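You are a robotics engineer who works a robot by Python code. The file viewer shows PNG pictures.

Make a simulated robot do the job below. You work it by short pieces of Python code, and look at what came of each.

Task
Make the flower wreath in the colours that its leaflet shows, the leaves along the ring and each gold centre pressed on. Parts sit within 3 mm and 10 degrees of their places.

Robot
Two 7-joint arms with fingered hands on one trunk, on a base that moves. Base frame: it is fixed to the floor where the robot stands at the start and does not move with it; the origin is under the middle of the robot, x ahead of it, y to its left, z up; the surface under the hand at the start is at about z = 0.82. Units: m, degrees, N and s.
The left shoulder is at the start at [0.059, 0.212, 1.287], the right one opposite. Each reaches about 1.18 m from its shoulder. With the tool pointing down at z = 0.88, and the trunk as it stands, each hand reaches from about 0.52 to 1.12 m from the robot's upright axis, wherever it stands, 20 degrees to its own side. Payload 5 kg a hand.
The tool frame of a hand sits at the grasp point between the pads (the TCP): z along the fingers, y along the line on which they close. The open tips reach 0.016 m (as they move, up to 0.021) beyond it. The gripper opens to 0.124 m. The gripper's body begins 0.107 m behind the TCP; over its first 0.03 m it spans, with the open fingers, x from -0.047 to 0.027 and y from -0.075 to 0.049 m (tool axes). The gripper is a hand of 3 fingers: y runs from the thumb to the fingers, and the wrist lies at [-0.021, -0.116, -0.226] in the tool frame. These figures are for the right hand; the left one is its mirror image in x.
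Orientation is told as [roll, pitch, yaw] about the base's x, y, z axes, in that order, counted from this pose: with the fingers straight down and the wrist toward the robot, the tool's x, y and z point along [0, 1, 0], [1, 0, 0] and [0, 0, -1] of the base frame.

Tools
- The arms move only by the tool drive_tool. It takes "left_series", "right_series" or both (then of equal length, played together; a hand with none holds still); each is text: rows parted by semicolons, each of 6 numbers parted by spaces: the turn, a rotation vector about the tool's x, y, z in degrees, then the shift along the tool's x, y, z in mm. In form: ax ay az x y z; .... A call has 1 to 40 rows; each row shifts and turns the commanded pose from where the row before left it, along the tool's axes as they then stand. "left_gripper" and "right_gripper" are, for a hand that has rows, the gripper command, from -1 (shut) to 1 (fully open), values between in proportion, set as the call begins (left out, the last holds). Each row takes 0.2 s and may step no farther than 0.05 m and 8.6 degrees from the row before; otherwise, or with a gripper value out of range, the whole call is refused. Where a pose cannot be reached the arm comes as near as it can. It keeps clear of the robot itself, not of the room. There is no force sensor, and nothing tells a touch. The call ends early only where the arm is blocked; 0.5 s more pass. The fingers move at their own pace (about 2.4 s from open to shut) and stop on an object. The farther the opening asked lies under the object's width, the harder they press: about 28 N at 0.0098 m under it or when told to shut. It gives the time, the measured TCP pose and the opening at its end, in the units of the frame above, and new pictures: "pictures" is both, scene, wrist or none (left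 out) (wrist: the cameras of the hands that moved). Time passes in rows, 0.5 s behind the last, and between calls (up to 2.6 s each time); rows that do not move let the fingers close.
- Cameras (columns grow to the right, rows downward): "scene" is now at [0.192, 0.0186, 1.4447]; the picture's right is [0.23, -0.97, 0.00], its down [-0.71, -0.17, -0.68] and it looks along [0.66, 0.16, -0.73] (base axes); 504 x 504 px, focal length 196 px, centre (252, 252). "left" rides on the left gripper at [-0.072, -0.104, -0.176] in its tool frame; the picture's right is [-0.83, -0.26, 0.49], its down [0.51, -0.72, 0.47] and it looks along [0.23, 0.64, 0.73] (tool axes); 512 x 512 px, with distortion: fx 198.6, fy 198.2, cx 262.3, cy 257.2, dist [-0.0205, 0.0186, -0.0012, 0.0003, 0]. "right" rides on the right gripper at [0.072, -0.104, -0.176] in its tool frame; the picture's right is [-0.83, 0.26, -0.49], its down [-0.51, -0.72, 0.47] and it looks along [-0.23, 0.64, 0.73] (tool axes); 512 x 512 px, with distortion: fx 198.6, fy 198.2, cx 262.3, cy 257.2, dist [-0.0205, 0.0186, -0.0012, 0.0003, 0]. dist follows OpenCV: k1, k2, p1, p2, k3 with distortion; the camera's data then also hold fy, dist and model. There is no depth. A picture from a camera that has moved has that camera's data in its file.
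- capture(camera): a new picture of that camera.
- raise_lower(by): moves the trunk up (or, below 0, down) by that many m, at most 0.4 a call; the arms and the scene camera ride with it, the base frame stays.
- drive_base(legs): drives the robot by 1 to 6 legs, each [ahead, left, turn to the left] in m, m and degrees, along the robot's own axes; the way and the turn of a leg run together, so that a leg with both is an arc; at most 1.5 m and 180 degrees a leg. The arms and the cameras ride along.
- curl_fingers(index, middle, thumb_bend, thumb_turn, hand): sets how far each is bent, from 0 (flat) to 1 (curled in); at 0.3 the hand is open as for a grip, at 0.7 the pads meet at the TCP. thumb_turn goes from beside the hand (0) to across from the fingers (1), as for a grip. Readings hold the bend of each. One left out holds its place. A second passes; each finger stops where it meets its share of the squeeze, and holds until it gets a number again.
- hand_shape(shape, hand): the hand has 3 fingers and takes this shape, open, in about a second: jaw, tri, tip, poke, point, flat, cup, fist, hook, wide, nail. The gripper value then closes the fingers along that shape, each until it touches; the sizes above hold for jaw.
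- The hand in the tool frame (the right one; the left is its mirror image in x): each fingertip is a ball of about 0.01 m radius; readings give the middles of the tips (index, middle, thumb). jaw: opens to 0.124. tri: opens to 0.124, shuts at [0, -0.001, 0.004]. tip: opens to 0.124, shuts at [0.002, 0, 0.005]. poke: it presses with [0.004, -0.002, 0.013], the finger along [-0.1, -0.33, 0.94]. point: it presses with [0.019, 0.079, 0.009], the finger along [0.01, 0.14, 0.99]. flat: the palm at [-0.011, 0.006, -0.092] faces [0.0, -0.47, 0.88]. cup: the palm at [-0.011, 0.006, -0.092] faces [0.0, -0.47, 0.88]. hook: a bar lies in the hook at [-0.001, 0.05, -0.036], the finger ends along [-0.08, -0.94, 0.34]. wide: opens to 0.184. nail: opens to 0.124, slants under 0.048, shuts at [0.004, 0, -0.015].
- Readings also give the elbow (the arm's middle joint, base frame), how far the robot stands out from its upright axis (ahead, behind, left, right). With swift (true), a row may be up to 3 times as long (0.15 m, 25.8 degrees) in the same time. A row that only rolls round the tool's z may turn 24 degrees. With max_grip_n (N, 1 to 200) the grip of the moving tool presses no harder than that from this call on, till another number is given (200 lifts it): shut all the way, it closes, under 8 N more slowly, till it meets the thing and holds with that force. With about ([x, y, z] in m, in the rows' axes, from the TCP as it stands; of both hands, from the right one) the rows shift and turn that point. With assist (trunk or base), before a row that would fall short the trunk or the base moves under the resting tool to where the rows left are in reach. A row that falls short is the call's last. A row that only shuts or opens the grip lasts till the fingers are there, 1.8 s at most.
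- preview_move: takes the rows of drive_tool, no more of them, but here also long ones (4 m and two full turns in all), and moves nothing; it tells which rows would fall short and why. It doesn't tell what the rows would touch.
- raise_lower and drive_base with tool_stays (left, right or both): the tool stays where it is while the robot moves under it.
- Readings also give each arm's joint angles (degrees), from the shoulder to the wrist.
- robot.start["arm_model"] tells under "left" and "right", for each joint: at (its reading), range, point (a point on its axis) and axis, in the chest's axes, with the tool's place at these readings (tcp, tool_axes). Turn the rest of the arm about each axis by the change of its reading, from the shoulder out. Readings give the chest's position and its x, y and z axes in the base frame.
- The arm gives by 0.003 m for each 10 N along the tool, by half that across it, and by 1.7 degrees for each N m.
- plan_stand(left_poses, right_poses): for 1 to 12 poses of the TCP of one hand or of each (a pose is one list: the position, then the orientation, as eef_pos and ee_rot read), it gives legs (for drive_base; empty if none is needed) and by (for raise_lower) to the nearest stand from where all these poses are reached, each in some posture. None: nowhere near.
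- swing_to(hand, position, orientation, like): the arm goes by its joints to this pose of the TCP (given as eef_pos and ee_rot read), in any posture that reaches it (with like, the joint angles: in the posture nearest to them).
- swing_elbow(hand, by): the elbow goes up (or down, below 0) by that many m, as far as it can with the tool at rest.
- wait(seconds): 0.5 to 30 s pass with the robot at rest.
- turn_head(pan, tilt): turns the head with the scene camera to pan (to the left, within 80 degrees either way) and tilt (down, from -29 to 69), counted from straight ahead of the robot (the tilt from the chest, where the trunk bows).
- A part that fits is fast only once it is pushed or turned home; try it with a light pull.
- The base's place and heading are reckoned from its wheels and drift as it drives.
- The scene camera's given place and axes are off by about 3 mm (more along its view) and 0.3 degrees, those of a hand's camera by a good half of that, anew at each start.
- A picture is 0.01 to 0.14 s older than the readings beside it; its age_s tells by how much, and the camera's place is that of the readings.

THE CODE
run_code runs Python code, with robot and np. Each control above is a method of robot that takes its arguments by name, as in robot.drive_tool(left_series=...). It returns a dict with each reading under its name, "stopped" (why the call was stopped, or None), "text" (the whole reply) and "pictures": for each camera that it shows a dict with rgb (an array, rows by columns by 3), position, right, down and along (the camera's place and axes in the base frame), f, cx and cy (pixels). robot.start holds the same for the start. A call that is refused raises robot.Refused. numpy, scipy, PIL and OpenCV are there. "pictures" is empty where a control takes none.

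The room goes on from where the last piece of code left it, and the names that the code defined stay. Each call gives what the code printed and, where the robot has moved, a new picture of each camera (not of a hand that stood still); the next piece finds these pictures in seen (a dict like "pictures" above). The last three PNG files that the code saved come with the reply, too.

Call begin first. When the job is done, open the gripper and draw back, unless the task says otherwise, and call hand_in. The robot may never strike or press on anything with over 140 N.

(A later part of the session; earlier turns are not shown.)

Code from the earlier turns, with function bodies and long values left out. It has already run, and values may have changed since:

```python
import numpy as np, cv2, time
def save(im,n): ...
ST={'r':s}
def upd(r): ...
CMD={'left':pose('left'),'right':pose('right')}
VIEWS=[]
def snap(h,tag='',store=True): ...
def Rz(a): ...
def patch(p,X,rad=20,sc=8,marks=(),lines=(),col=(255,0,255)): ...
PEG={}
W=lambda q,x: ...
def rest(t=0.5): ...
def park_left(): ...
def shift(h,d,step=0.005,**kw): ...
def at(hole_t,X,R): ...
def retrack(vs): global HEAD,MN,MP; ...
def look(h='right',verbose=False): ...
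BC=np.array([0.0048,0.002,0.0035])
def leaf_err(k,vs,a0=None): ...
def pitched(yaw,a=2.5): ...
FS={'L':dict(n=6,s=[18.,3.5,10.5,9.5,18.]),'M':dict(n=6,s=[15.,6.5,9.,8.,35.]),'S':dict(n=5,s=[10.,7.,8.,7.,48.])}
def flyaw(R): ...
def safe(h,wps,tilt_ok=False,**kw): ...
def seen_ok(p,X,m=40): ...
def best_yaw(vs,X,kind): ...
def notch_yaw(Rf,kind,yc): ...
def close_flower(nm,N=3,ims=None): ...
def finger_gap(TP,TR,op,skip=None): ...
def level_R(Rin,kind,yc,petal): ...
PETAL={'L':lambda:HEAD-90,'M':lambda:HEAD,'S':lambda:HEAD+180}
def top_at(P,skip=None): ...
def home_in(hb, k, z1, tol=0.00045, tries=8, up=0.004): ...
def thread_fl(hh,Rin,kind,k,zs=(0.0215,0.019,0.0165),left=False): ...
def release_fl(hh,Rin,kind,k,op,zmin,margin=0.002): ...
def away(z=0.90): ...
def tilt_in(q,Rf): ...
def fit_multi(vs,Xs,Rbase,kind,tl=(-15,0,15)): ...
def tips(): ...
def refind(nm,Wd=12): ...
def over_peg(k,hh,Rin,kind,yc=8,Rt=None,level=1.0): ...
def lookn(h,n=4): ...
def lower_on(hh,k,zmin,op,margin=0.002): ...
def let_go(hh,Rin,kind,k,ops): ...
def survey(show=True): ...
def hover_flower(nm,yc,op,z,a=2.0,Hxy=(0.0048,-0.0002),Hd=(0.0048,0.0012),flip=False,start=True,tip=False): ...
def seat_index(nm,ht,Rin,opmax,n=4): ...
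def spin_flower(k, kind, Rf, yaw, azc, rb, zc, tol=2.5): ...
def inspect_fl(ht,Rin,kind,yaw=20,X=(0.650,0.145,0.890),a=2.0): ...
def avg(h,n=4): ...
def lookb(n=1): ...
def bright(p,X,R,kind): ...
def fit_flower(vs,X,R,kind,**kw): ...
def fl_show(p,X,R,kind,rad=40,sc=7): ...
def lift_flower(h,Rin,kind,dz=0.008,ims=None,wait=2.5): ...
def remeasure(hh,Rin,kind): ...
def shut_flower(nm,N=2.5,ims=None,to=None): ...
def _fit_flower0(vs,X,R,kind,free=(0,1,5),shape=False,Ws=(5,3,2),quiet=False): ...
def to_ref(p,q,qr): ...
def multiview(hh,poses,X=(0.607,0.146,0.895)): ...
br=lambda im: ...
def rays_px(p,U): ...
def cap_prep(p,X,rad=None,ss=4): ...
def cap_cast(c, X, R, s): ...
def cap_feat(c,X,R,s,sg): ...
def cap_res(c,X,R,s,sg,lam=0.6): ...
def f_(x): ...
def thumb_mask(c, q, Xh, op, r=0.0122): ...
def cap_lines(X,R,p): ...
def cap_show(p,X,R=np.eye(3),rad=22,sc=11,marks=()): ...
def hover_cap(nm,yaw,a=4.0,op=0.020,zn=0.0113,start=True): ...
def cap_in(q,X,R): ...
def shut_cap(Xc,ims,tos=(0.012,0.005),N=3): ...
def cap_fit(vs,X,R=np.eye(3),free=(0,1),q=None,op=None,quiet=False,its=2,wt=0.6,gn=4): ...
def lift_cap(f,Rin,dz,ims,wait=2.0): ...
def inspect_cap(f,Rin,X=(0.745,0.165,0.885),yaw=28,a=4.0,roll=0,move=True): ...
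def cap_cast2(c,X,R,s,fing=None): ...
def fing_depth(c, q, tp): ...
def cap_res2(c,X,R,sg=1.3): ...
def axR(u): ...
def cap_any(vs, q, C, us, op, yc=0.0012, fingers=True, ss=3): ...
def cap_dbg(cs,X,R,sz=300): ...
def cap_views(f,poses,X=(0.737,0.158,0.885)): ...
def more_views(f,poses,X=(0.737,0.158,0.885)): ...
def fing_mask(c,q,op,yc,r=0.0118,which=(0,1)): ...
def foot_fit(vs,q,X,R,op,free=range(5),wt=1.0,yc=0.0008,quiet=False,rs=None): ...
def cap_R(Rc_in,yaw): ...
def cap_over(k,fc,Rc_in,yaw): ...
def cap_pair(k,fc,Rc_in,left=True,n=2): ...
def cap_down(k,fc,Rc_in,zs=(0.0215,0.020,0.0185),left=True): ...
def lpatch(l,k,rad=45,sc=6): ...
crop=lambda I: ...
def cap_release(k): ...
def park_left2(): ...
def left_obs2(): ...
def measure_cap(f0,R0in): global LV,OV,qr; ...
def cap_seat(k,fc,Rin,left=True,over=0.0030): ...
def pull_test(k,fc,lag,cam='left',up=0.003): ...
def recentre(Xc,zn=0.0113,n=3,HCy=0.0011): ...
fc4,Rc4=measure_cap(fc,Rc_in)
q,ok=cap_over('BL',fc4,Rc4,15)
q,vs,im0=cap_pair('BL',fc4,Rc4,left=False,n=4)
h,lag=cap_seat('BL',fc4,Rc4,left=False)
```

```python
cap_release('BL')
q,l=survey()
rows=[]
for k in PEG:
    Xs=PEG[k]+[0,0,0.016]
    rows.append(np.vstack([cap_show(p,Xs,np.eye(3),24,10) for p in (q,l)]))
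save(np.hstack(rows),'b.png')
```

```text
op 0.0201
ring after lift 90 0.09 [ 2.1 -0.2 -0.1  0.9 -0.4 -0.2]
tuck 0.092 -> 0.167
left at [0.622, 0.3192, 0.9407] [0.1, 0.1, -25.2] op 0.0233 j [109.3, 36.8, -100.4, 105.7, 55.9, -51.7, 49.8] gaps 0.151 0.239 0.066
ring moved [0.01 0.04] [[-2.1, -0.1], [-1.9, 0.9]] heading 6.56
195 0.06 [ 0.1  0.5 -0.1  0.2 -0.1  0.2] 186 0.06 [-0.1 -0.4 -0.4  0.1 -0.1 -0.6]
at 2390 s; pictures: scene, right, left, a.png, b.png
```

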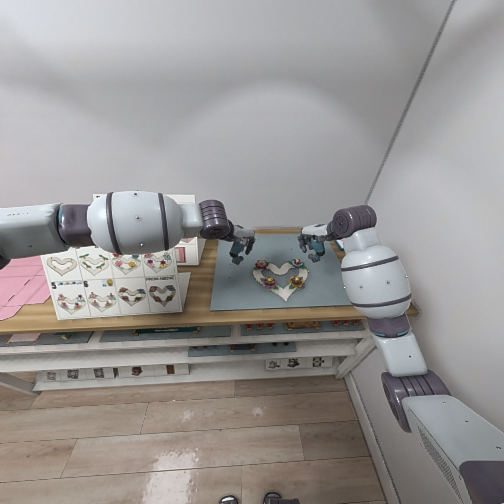

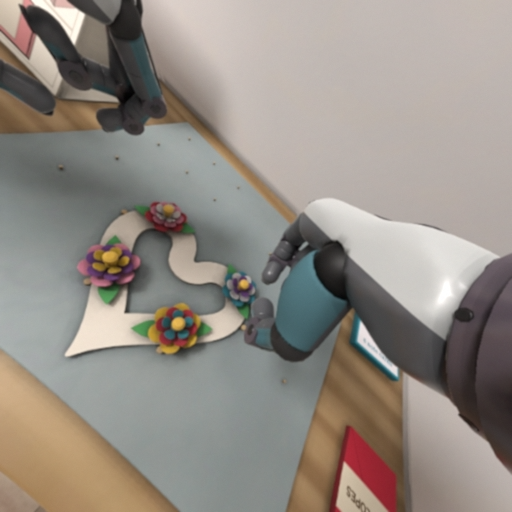

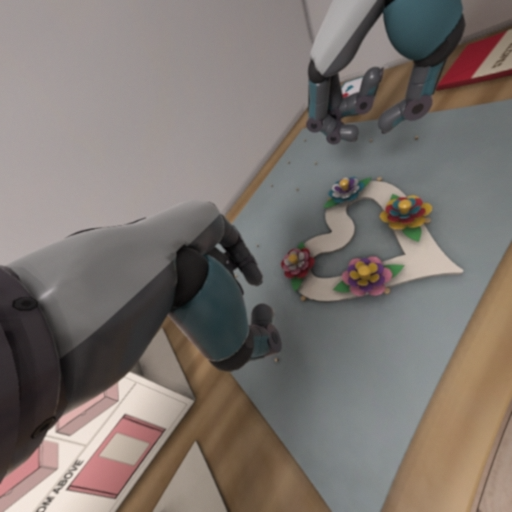

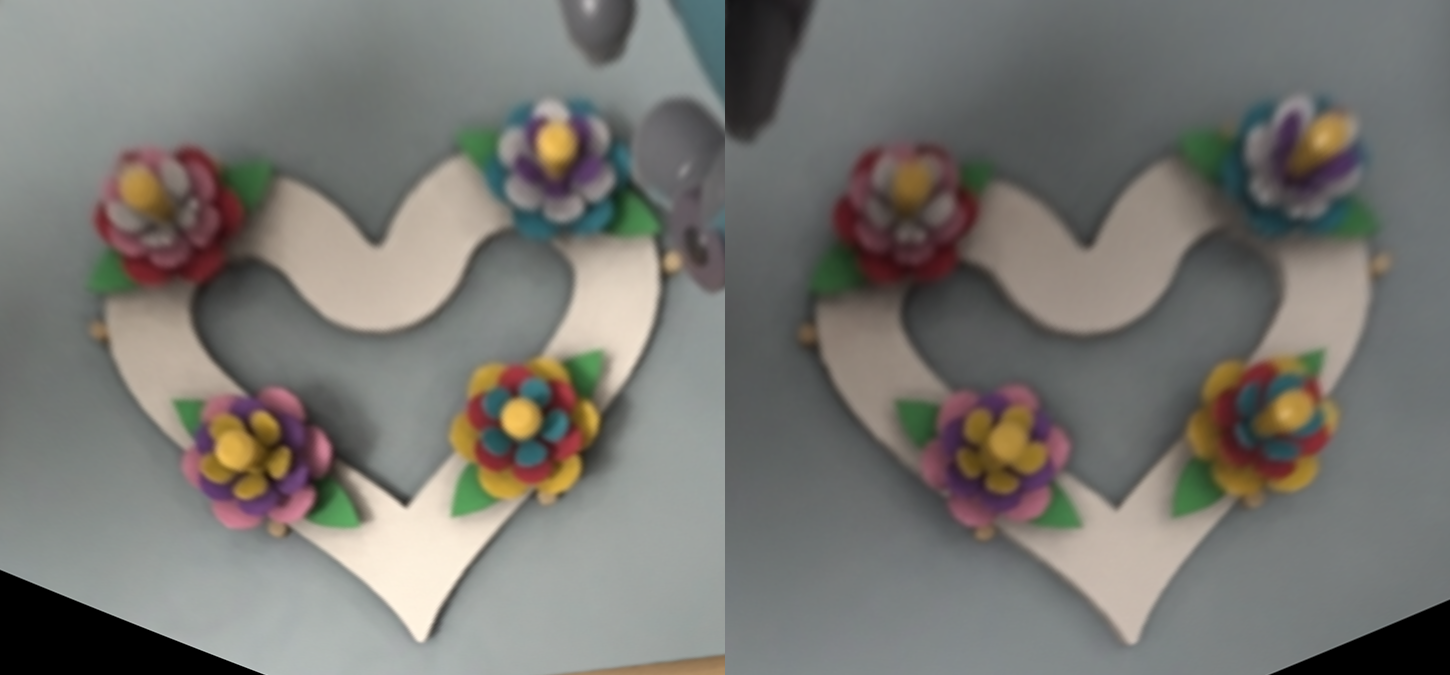

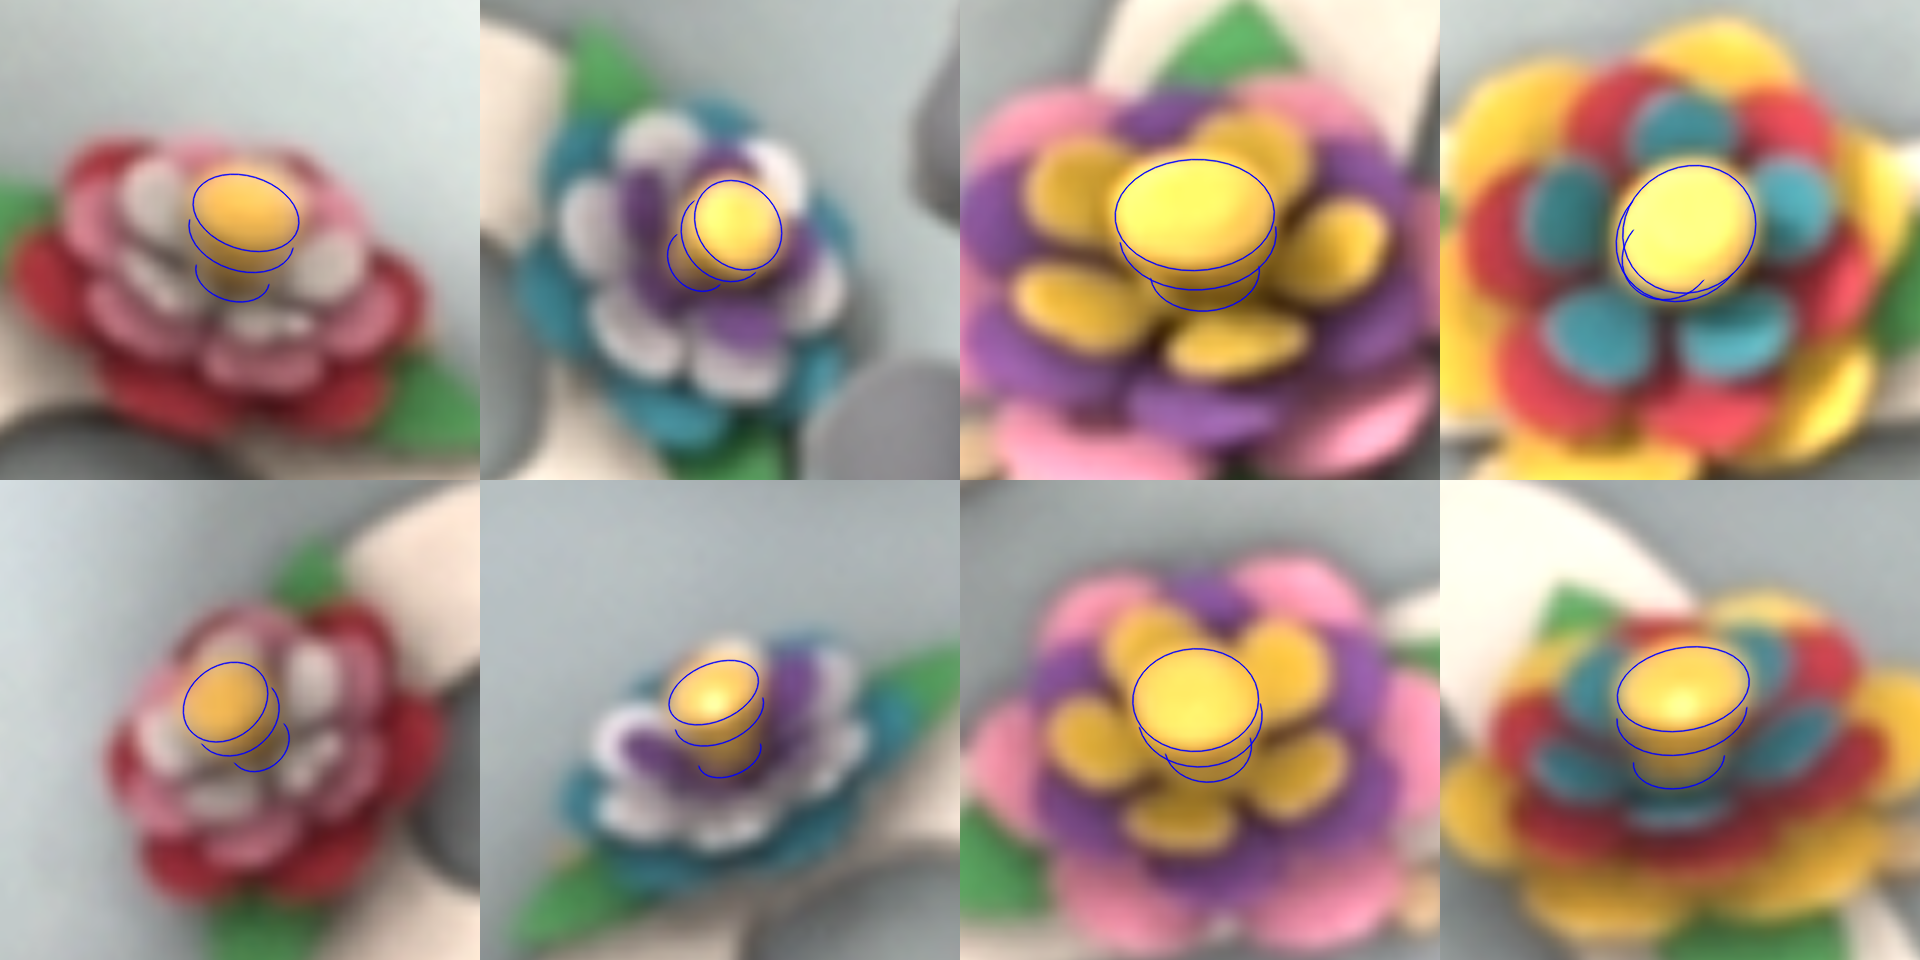

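```python
def small_err(vs):
    for k in PEG:
        Xs=PEG[k]+[0,0,0.016]; Xo,Ro=fit_flower(vs,Xs,Rz(PETAL['S']()),'S',free=(0,1,5),quiet=True,Ws=(5,3,2))
        print(k,'small',((Xo-Xs)*1000).round(1)[:2],'yaw err',round((flyaw(Ro)-PETAL['S']()+36)%72-36,1),end=' | ')
    print()
small_err([q,l])
for k in PEG: leaf_err(k,[q,l])
Q0,L0=q,l
upd(robot.hand_shape(shape='poke',hand='right')); rest(1.0)
print(BC, {k:v for k,v in ST['r'].items() if 'tip' in k and 'right' in k})
q=lookn('right'); l=lookn('left')
save(np.hstack([br(patch(p,W(q,np.array([0.0,-0.005,-0.015])),70,5,marks=[W(q,BC)])) for p in (q,l)]),'b.png')
```

```text
TL small [ 2.4 -1.9] yaw err -2.5 | TR small [-0.4 -0.5] yaw err -4.6 | BL small [-0.   0.3] yaw err -2.0 | BR small [-0.   0.4] yaw err 8.4 | 
leaf [680.76 249.18 839.25] rpy [ -2.7   1.4 -54.7] [36, 27] 0.07
  leaf TL angle error -0.8 offset [-0.1 -0.2  4.1]
leaf [698.88  96.72 838.57] rpy [  -2.    -0.4 -115.5] [42, 43] 0.08
  leaf TR angle error -2.5 offset [ 0.4 -0.4  3.4]
leaf [585.26 214.71 839.29] rpy [  -8.6   -1.6 -124.4] [32, 34] 0.09
  leaf BL angle error 0.4 offset [-0.3  0.4  4.2]
leaf [598.51 109.36 836.08] rpy [  4.2   4.7 -41.1] [41, 30] 0.13
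  leaf BR angle error 1.0 offset [ 1.1 -0.7  0.9]
[0.0048 0.002  0.0035] {'right_fingertips': [[0.0049, 0.0008, 0.0035], [-0.0136, -0.0041, -0.0567], [0.008, -0.0043, -0.0498]]}
at 2393 s; pictures: scene, right, b.png
```

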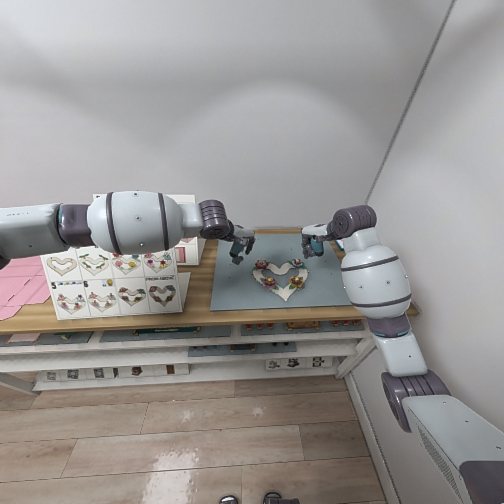

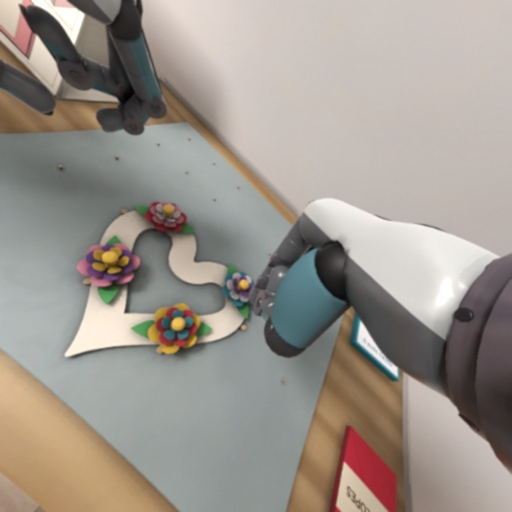

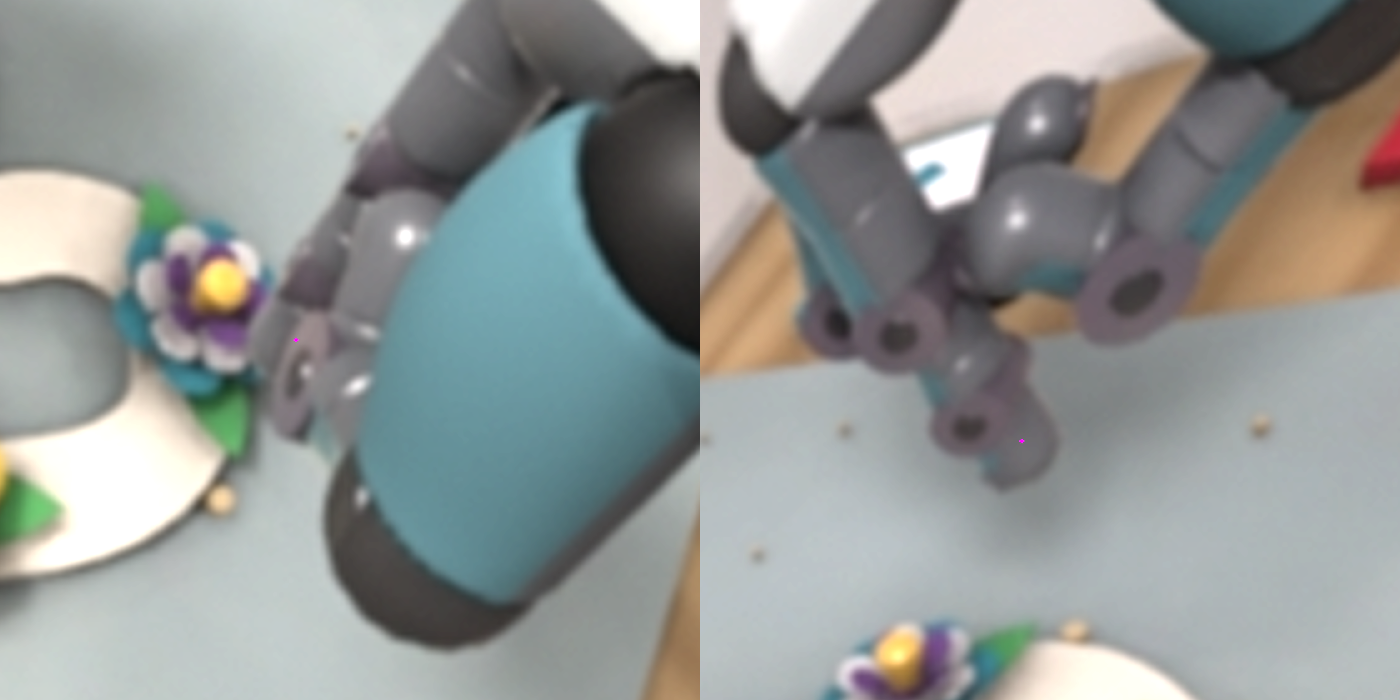

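```python
print(PETAL['L'](),PETAL['M'](),PETAL['S']())
def petal_cloud(kind,yaw,z0,th=0.6):
    cr,cz,a,b,al=FS[kind]['s']; al=np.radians(al); P=[]
    for j in range(FS[kind]['n']):
        ps=np.radians(yaw)+2*np.pi*j/FS[kind]['n']; u=np.array([np.cos(ps),np.sin(ps),0]); t=np.array([-u[1],u[0],0]); d=np.cos(al)*u+[0,0,np.sin(al)]
        for s in (0.3,0.6,0.85,1):
            g=np.linspace(0,2*np.pi,48,endpoint=False); P.append(cr*u+[0,0,cz+z0+th*(1-s*s)**0.5+0.2]+s*(a*np.cos(g)[:,None]*d+b*np.sin(g)[:,None]*t))
    return np.vstack(P)
Sy=PETAL['S']()+8.4; PS=petal_cloud('S',Sy,16); PM=petal_cloud('M',PETAL['M'](),12)
for n0 in (Sy+36+72*np.arange(5))%360:
    for rb,zb in ((20,21.0),(21,21.0)):
        o=[]
        for da in range(0,-34,-2):
            a=np.radians(n0+da); C=np.array([rb*np.cos(a),rb*np.sin(a),zb+10]); ds=np.linalg.norm(PS-C,axis=1); i=ds.argmin()
            o.append((da,ds[i]-10,np.linalg.norm(PM-C,axis=1).min()-10,(PS[i]-C)/ds[i],PS[i]))
        c=next(x for x in o if x[1]<0); tq=c[4][0]*c[3][1]-c[4][1]*c[3][0]
        print('notch %.0f rb %d: start gap %.1f, touches at %d deg, push elev %.0f, lever %.1f mm, medium gap %.1f'%(n0,rb,o[0][1],c[0],np.degrees(np.arcsin(-c[3][2])),tq,min(x[2] for x in o if x[0]>=c[0]-10)))
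```

```text
-83.44186840844773 6.558131591552261 186.55813159155227
notch 231 rb 20: start gap 0.3, touches at -2 deg, push elev 48, lever -9.2 mm, medium gap 1.7
notch 231 rb 21: start gap 0.8, touches at -6 deg, push elev 47, lever -8.9 mm, medium gap 1.6
notch 303 rb 20: start gap 0.3, touches at -2 deg, push elev 48, lever -9.2 mm, medium gap 1.3
notch 303 rb 21: start gap 0.8, touches at -6 deg, push elev 47, lever -8.9 mm, medium gap 1.1
notch 15 rb 20: start gap 0.3, touches at -2 deg, push elev 48, lever -9.2 mm, medium gap 1.2
notch 15 rb 21: start gap 0.8, touches at -6 deg, push elev 47, lever -8.9 mm, medium gap 1.1
notch 87 rb 20: start gap 0.3, touches at -2 deg, push elev 48, lever -9.2 mm, medium gap 1.4
notch 87 rb 21: start gap 0.8, touches at -6 deg, push elev 47, lever -8.9 mm, medium gap 1.1
notch 159 rb 20: start gap 0.3, touches at -2 deg, push elev 48, lever -9.2 mm, medium gap 2.1
notch 159 rb 21: start gap 0.8, touches at -6 deg, push elev 47, lever -8.9 mm, medium gap 1.7
at 2393 s; pictures: none, as the robot has not moved
```

```python
k='BR'; Xs=PEG[k]+[0,0,0.016]; Rt=pitched(28,5.0)
Pz=lambda az,z,r:PEG[k]+[r*np.cos(np.radians(az)),r*np.sin(np.radians(az)),z]
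errS=lambda Rf:(flyaw(Rf)-PETAL['S']()+36)%72-36
def goto(X,st=0.003,g=1.0):
    q=look(); d=X-W(q,BC); shift('right',d*[g,g,1],st); rest()
def state(Rf):
    q=lookn('right',3); l=lookn('left',3); X,Rf=fit_flower([q,l],Xs,Rz(flyaw(Rf)),'S',free=(0,1,5),quiet=True,Ws=(4,3,2)); d=W(q,BC)-PEG[k]
    print('ball az %.1f r %.1f z %.1f | flower error %.1f off'%(np.degrees(np.arctan2(d[1],d[0]))%360,np.hypot(d[0],d[1])*1000,d[2]*1000,errS(Rf)),((X-Xs)*1000).round(1)[:2],q['n'],round(q['med'],2),'left ring fit',l['dx'].round(1))
    return Rf,np.vstack([fl_show(p,X,Rf,'S',40,6) for p in (q,l)])
az=303; Rf=Rz(Sy)
safe('right',[(at(BC,Pz(az,0.075,0.024),Rt),Rt,0.025),(at(BC,Pz(az,0.055,0.024),Rt),Rt,0.012)],quiet=True); rest(0.6)
goto(Pz(az,0.044,0.0235)); goto(Pz(az,0.037,0.023),g=0.7); Rf,i0=state(Rf)
goto(Pz(az,0.0335,0.0225),0.002,g=0.6); goto(Pz(az,0.0316,0.022),0.0015,g=0.6); Rf,i1=state(Rf)
save(np.hstack([i0,i1]),'a.png')
```

```text
ball az 303.9 r 23.5 z 37.2 | flower error 8.5 off [-0.3  1. ] 155 0.05 left ring fit [ 0.3 -0.2 -0.3  0.3 -0.3 -0.2]
ball az 302.8 r 22.5 z 31.4 | flower error 9.1 off [-0.1  0.5] 153 0.06 left ring fit [ 0.3 -0.2 -0.3  0.2 -0.3 -0.1]
at 2401 s; pictures: scene, right, a.png
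```

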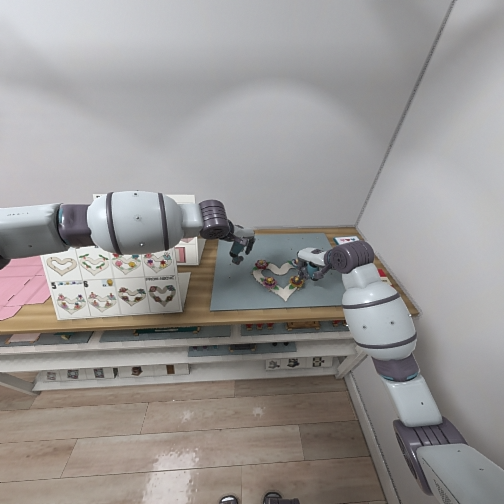

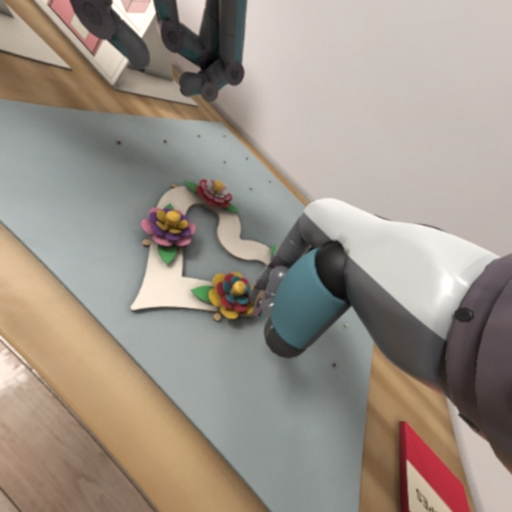

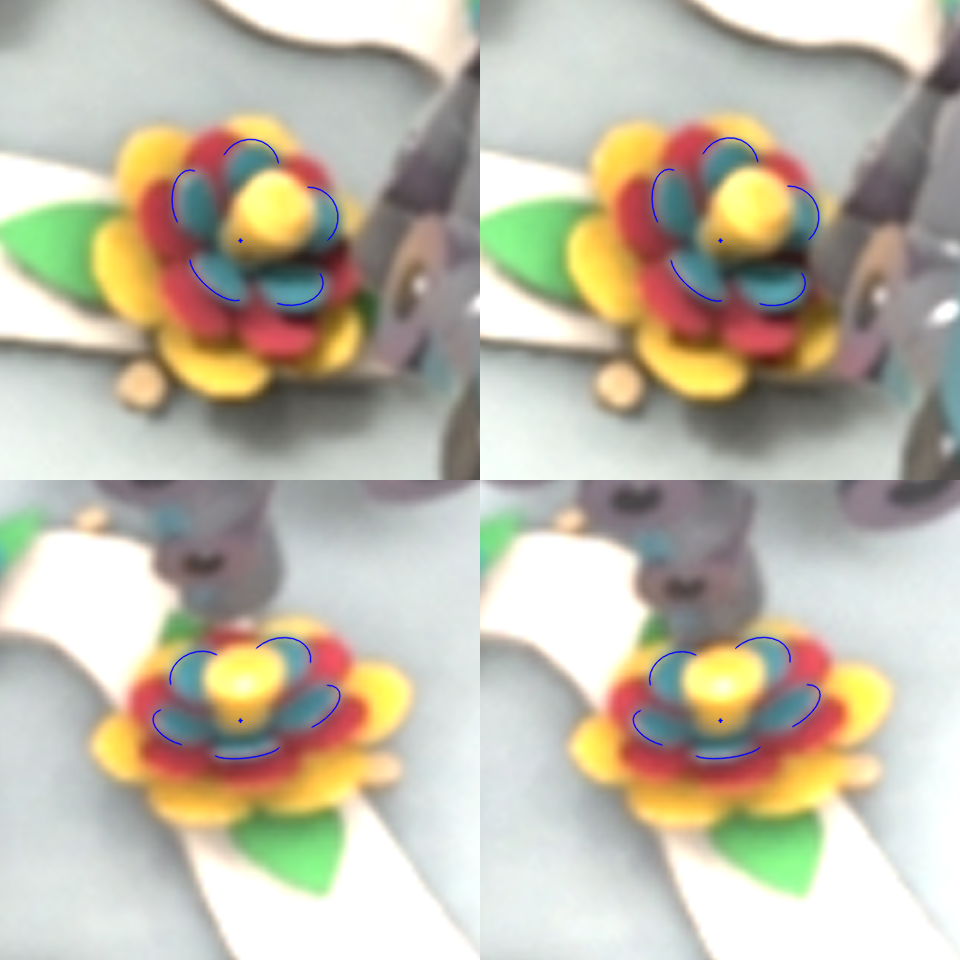

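```python
ims=[i1]; l_ref=look('left')['dx'].copy()
for i in range(7):
    az-=3.0; goto(Pz(az,0.0312,0.0212),0.0012,g=0.9); Rf,im=state(Rf); ims.append(im)
    if errS(Rf)<2.0: break
    if np.abs(look('left')['dx']-l_ref).max()>1.5: print('ring moves'); break
save(np.hstack([ims[0]]+ims[1:][-3:]),'a.png')
```

```text
ball az 301.7 r 21.1 z 31.4 | flower error 8.3 off [-0.3  0.4] 154 0.07 left ring fit [ 0.3 -0.2 -0.3  0.2 -0.3 -0.1]
ball az 298.1 r 21.6 z 30.4 | flower error 1.3 off [-0.   0.2] 153 0.05 left ring fit [ 0.2  0.4  0.3 -0.  -0.3  0. ]
at 2403 s; pictures: scene, a.png
```

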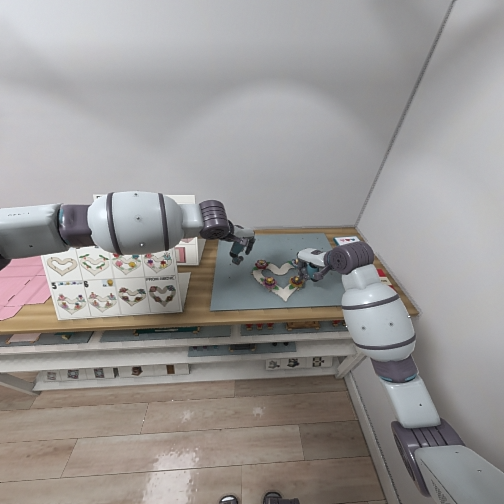

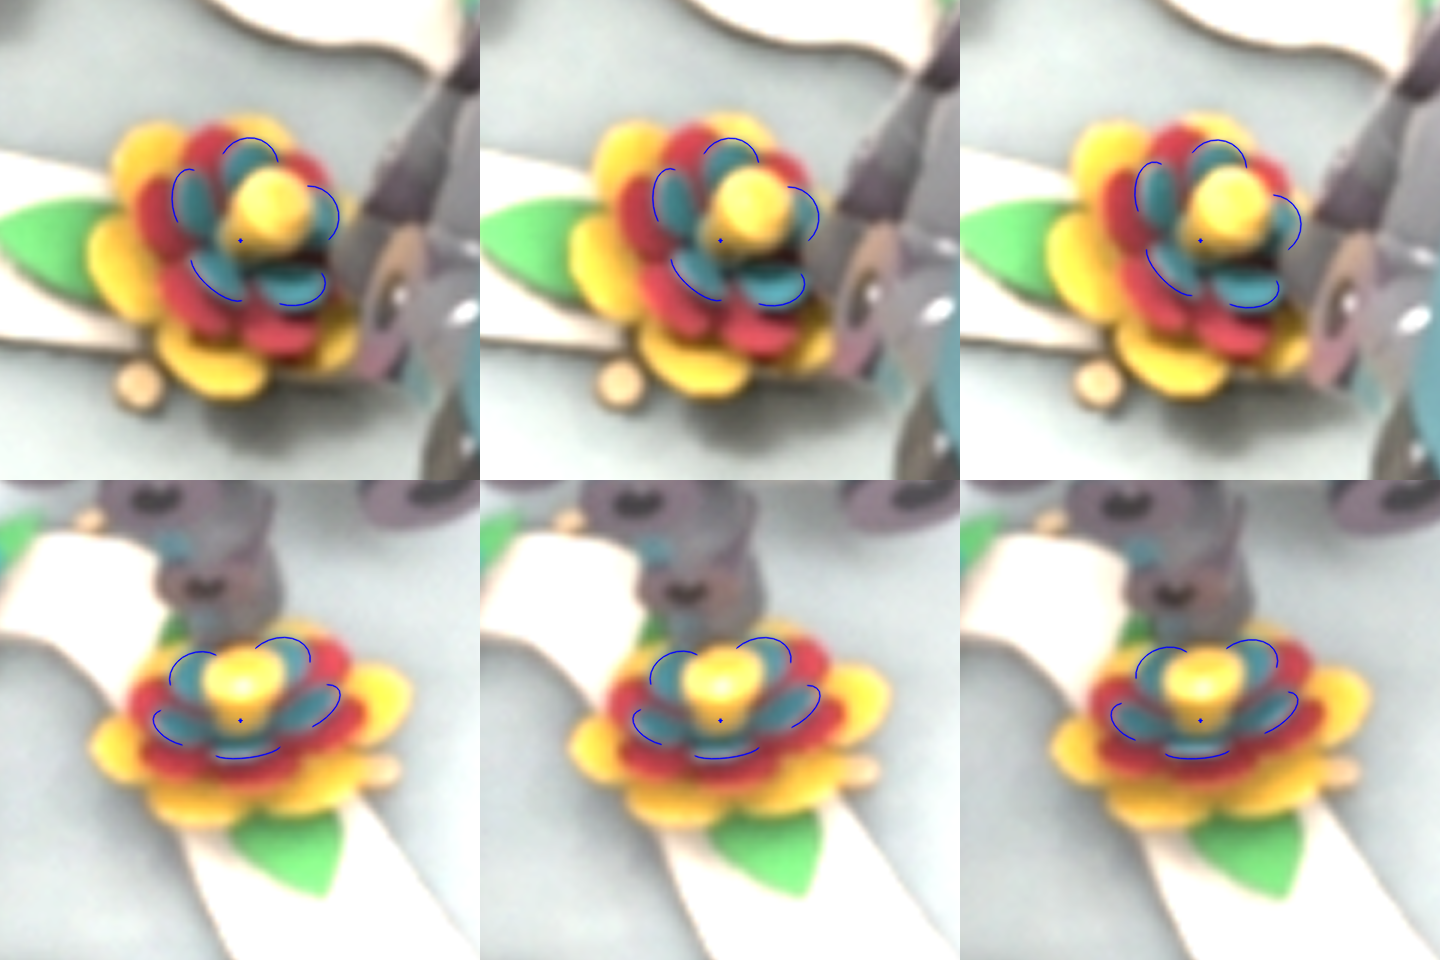

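```python
d=Pz(az,0,0.0015)-PEG[k]; shift('right',[d[0],d[1],0.004],0.002); shift('right',[0,0,0.018],0.005); rest()
def press(k,yaw=25,a=12.0,over=0.0065,left=True):
    Rt=pitched(yaw,a); top=PEG[k]+[0,0,0.043]; p,Rc=CMD['right']
    safe('right',[(np.r_[p[:2],max(p[2],0.90)],Rc,0.015),(at(BC,top+[0,0,0.025],Rt),Rt,0.025)],quiet=True); rest(0.6)
    A=lookn('left',4) if left else None
    for z,st,g in ((0.012,0.005,1),(0.006,0.002,0.8),(0.0035,0.0015,0.6)):
        q=look(); d=top+[0,0,z]-W(q,BC); shift('right',d*[g,g,1],st); rest()
    q=look(); t0=tips()[0].copy(); ball=lambda q:W(q,BC+(tips()[0]-t0)*1e-3); z0=W(q,BC)[2]; c0=CMD['right'][0][2]; log=[]
    if np.linalg.norm((ball(q)-top)[:2])>0.0018: raise RuntimeError('off centre %s'%(ball(q)-top))
    for i in range(14):
        shift('right',[0,0,-0.0012],0.0012); rest(); q=look(); B=ball(q); lag=(W(q,BC)[2]-z0)-(CMD['right'][0][2]-c0); log.append(np.r_[(B-PEG[k])*1000,lag*1000].round(1).tolist())
        if lag>over or np.linalg.norm((B-top)[:2])>0.0035 or B[2]<top[2]-0.0045: break
    print(k,'ball x y z, lag:',log); rest(1.0)
    if left: M=lookn('left',2)
    shift('right',[0,0,lag+0.003],0.002); shift('right',[0,0,top[2]+0.025-(B[2]+0.003)],0.006); rest(0.6)
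    if left:
        C=lookn('left',4); X=PEG[k]+[0,0,0.024]; o=[]
        for P in (A,M,C): P2=dict(A); P2['rgb']=P['rgb']; o.append(patch(P2,X,30,8).astype(float))
        save(np.hstack([np.clip(x*1.3,0,255) for x in o]+[np.clip(128+3*(o[2]-o[0]),0,255)]).astype(np.uint8),'b.png')
press('BR')
```

```text
BR ball x y z, lag: [[0.1, 0.1, 45.8, 0.2], [0.1, 0.0, 44.5, 0.2], [-0.1, 0.0, 43.9, 0.8], [-0.3, -0.3, 42.6, 1.3], [0.8, 0.7, 43.0, 2.4], [1.4, 0.1, 42.8, 3.5], [2.3, -0.3, 42.4, 4.2], [1.7, -0.5, 42.6, 5.6], [2.0, 0.3, 42.2, 6.4], [1.8, 0.5, 42.3, 7.4]]
at 2428 s; pictures: scene, right, b.png
```

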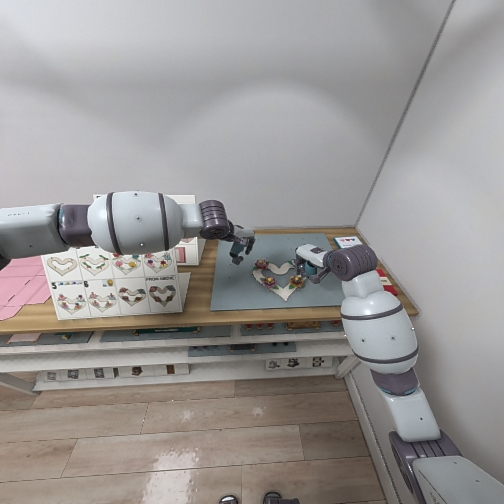

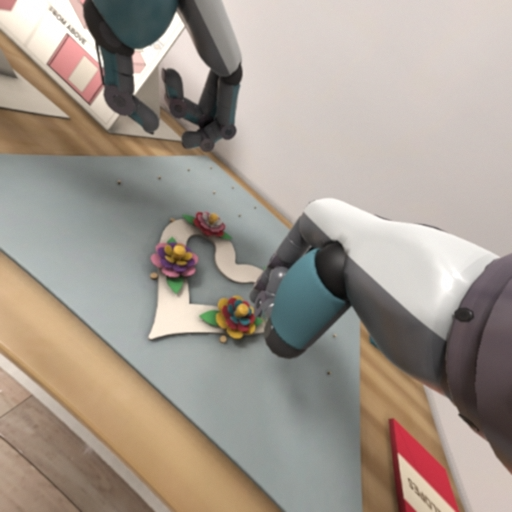

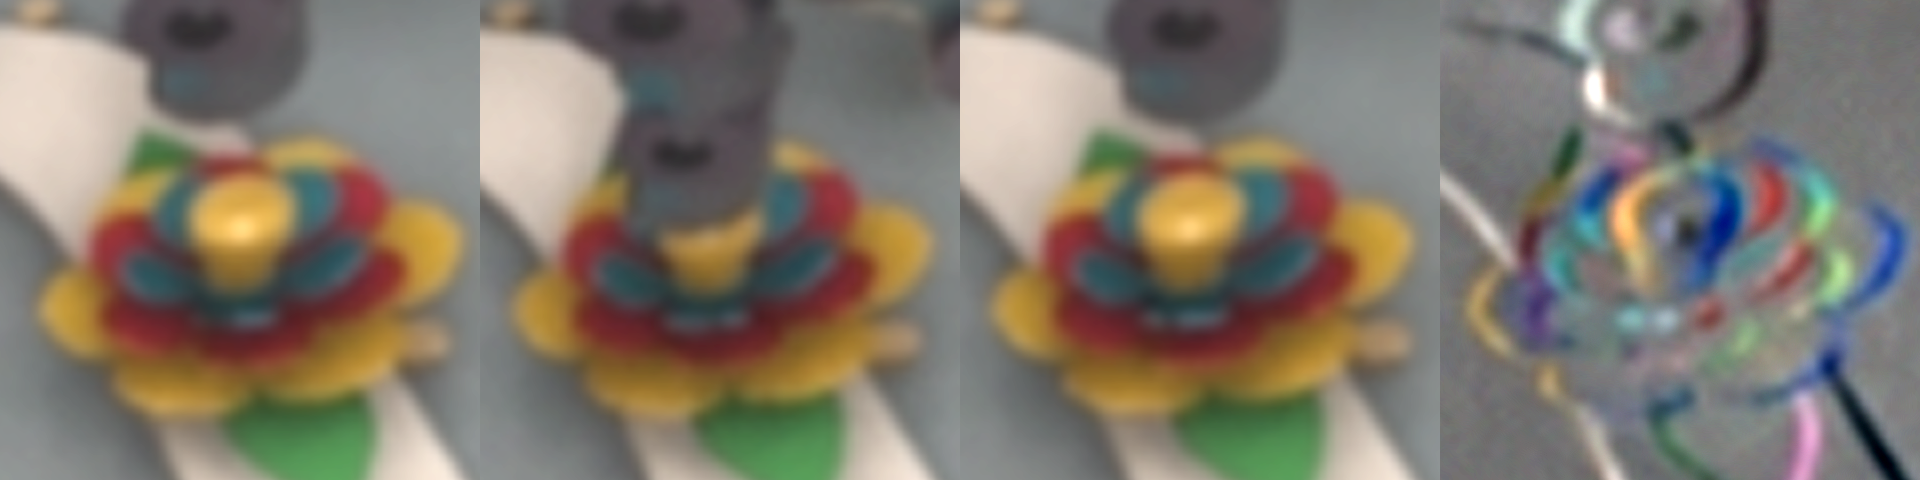

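```python
snap('right'); snap('left'); retrack(VIEWS[-2:])
press('TR',yaw=28)
snap('right'); snap('left'); retrack(VIEWS[-2:])
park_left()
press('TL',yaw=28,left=False)
snap('right'); retrack(VIEWS[-1:])
press('BL',yaw=15,left=False)
```

```text
ring moved [-0.    0.07] [[0.7, 0.3], [0.7, 0.5]] heading 6.59
TR ball x y z, lag: [[-0.0, -0.1, 45.2, -0.2], [0.7, -0.1, 43.5, -0.2], [-0.7, -0.5, 43.5, 0.7], [-0.4, -0.5, 42.9, 1.2], [-0.6, -0.5, 42.7, 2.2], [-0.9, 0.3, 42.5, 3.0], [-0.5, -0.6, 42.3, 4.1], [-0.5, -0.6, 43.0, 5.5], [-0.1, -0.3, 42.9, 6.6]]
ring moved [0.72 0.69] [[2.5, -0.3], [1.1, -0.3]] heading 7.3
left at [0.462, 0.4954, 1.1722] [-0.1, -0.1, -0.1] op 0.0233 j [126.3, 64.3, -89.1, 132.7, 70.4, -78.3, 64.0] gaps 0.165 0.471 0.129
  !! fit right 126 0.2 [ 1.6  0.2 -0.7  1.6 -0.2 -0.5]
  !! fit right 122 0.28 [ 3.8 -1.9  0.2  1.  -0.4  0.5]
  !! fit right 117 0.27 [ 3.  -0.9 -0.3  1.3 -0.4  0.3]
  !! fit right 120 0.29 [ 3.  -0.9 -0.3  1.3 -0.3  0.2]
TL ball x y z, lag: [[0.2, -0.6, 45.2, -0.3], [0.1, -0.6, 44.3, 0.0], [2.2, -1.4, 43.8, 0.1], [3.0, -0.5, 43.8, 1.0], [2.3, -0.9, 42.8, 2.0], [2.3, -0.4, 43.0, 3.1], [-0.1, -0.4, 42.8, 3.8], [-0.9, -1.9, 44.5, 5.5], [-1.3, -1.2, 44.1, 6.4], [-1.2, -1.5, 43.8, 7.4]]
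ring moved [3.1] [[-3.5, -0.9]] heading 10.4
BL ball x y z, lag: [[-0.4, -0.4, 45.2, -0.4], [-0.3, -0.4, 44.1, -0.3], [1.5, -0.6, 42.8, -0.3], [0.9, -0.6, 42.6, 0.9], [-1.2, -1.6, 42.1, 1.9], [-0.7, -1.5, 42.0, 3.0], [-0.9, -1.5, 41.9, 4.1], [0.4, 0.2, 42.8, 5.1], [0.6, -0.5, 41.7, 6.2], [0.4, -0.5, 41.6, 7.3]]
at 2501 s; pictures: scene, right, left, b.png
```

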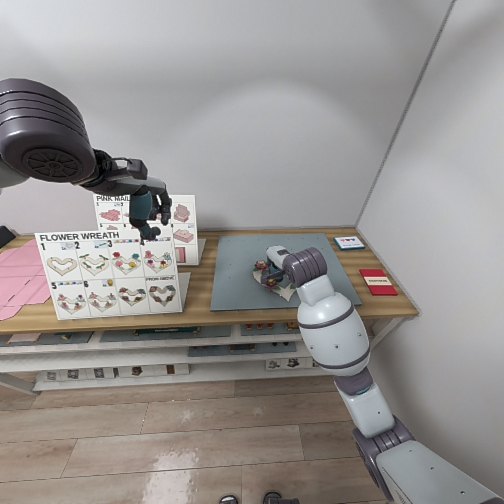

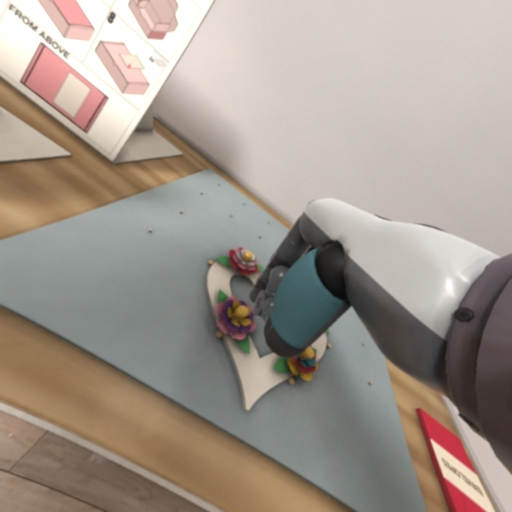

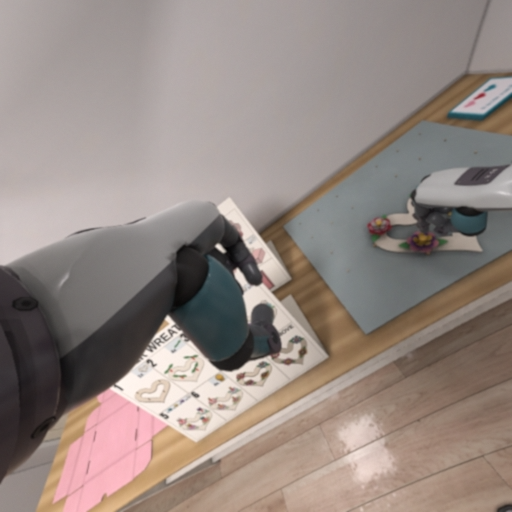

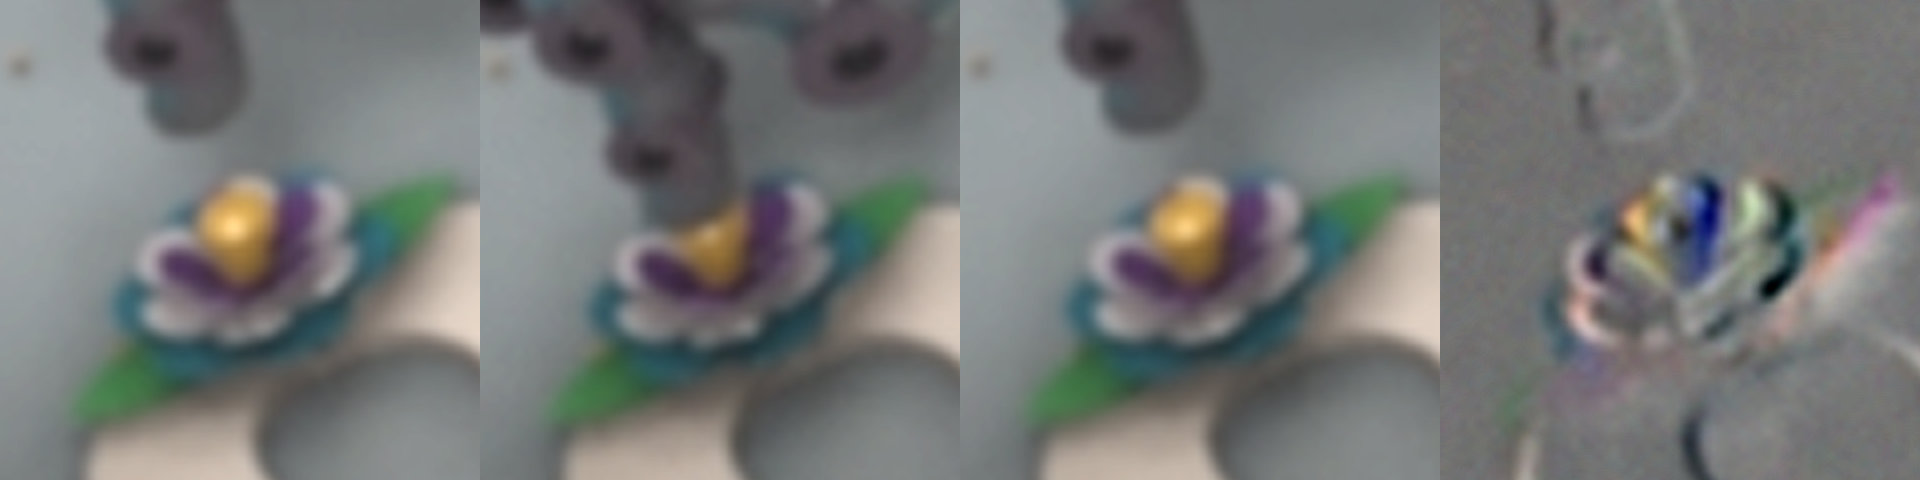

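```python
p,Rc=CMD['right']; safe('right',[(np.r_[p[:2],0.93],Rc,0.02)],quiet=True)
q,l=survey()
snap('right'); snap('left'); retrack(VIEWS[-2:]); q=lookn('right',6); l=lookn('left',6); print(q['med'],q['dx'].round(1),l['med'],l['dx'].round(1))
small_err([q,l])
for k in PEG: leaf_err(k,[q,l])
rows=[]
for k in PEG:
    p=q if k in('TR','BR') else l
    rows.append(np.vstack([fl_show(p,PEG[k]+[0,0,0.004*(1+lv)],Rz(PETAL[kind]()),kind,34,7) for kind,lv in (('L',1),('M',2),('S',3))]))
save(np.hstack(rows),'b.png')
```

```text
left at [0.6214, 0.3181, 0.9445] [0.1, 0.0, -24.9] op 0.0233 j [109.4, 37.0, -100.2, 106.2, 55.6, -51.9, 50.4] gaps 0.148 0.243 0.071
ring moved [-0.17 -0.1 ] [[2.2, -1.9], [2.1, -1.1]] heading 10.26
193 0.06 [-0.   0.3  0.6  0.7  0.1  0.3] 187 0.06 [ 0.  -0.3 -1.   0.7 -0.1 -0.6]
ring moved [-0.03  0.  ] [[0.1, -0.4], [-0.0, 0.4]] heading 10.25
0.057245868943682776 [-0.   0.4  0.6  0.6  0.1  0.2] 0.06026241129363748 [ 0.  -0.3 -1.   0.7 -0.2 -0.7]
TL small [ 2.4 -2.2] yaw err 5.3 | TR small [-0.3 -0.7] yaw err -2.9 | BL small [ 0.1 -0.2] yaw err -0.2 | BR small [-0.7 -0.1] yaw err -2.8 | 
leaf [676.79 250.06 839.21] rpy [ -2.6   1.2 -49.9] [37, 27] 0.07
  leaf TL angle error 0.4 offset [ 0.6 -0.3  4.1]
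leaf [703.75  99.22 838.83] rpy [  -2.5   -0.6 -111.5] [42, 40] 0.08
  leaf TR angle error -2.3 offset [ 0.2 -0.3  3.7]
leaf [584.01 209.63 838.9 ] rpy [ -11.5   -1.6 -120.4] [30, 34] 0.12
  leaf BL angle error 0.8 offset [0.6 0.4 3.8]
leaf [602.28 104.61 838.06] rpy [  3.6   1.3 -39.1] [41, 35] 0.13
  leaf BR angle error -0.7 offset [ 0.4 -1.3  2.9]
at 2509 s; pictures: scene, right, left, a.png, b.png
```

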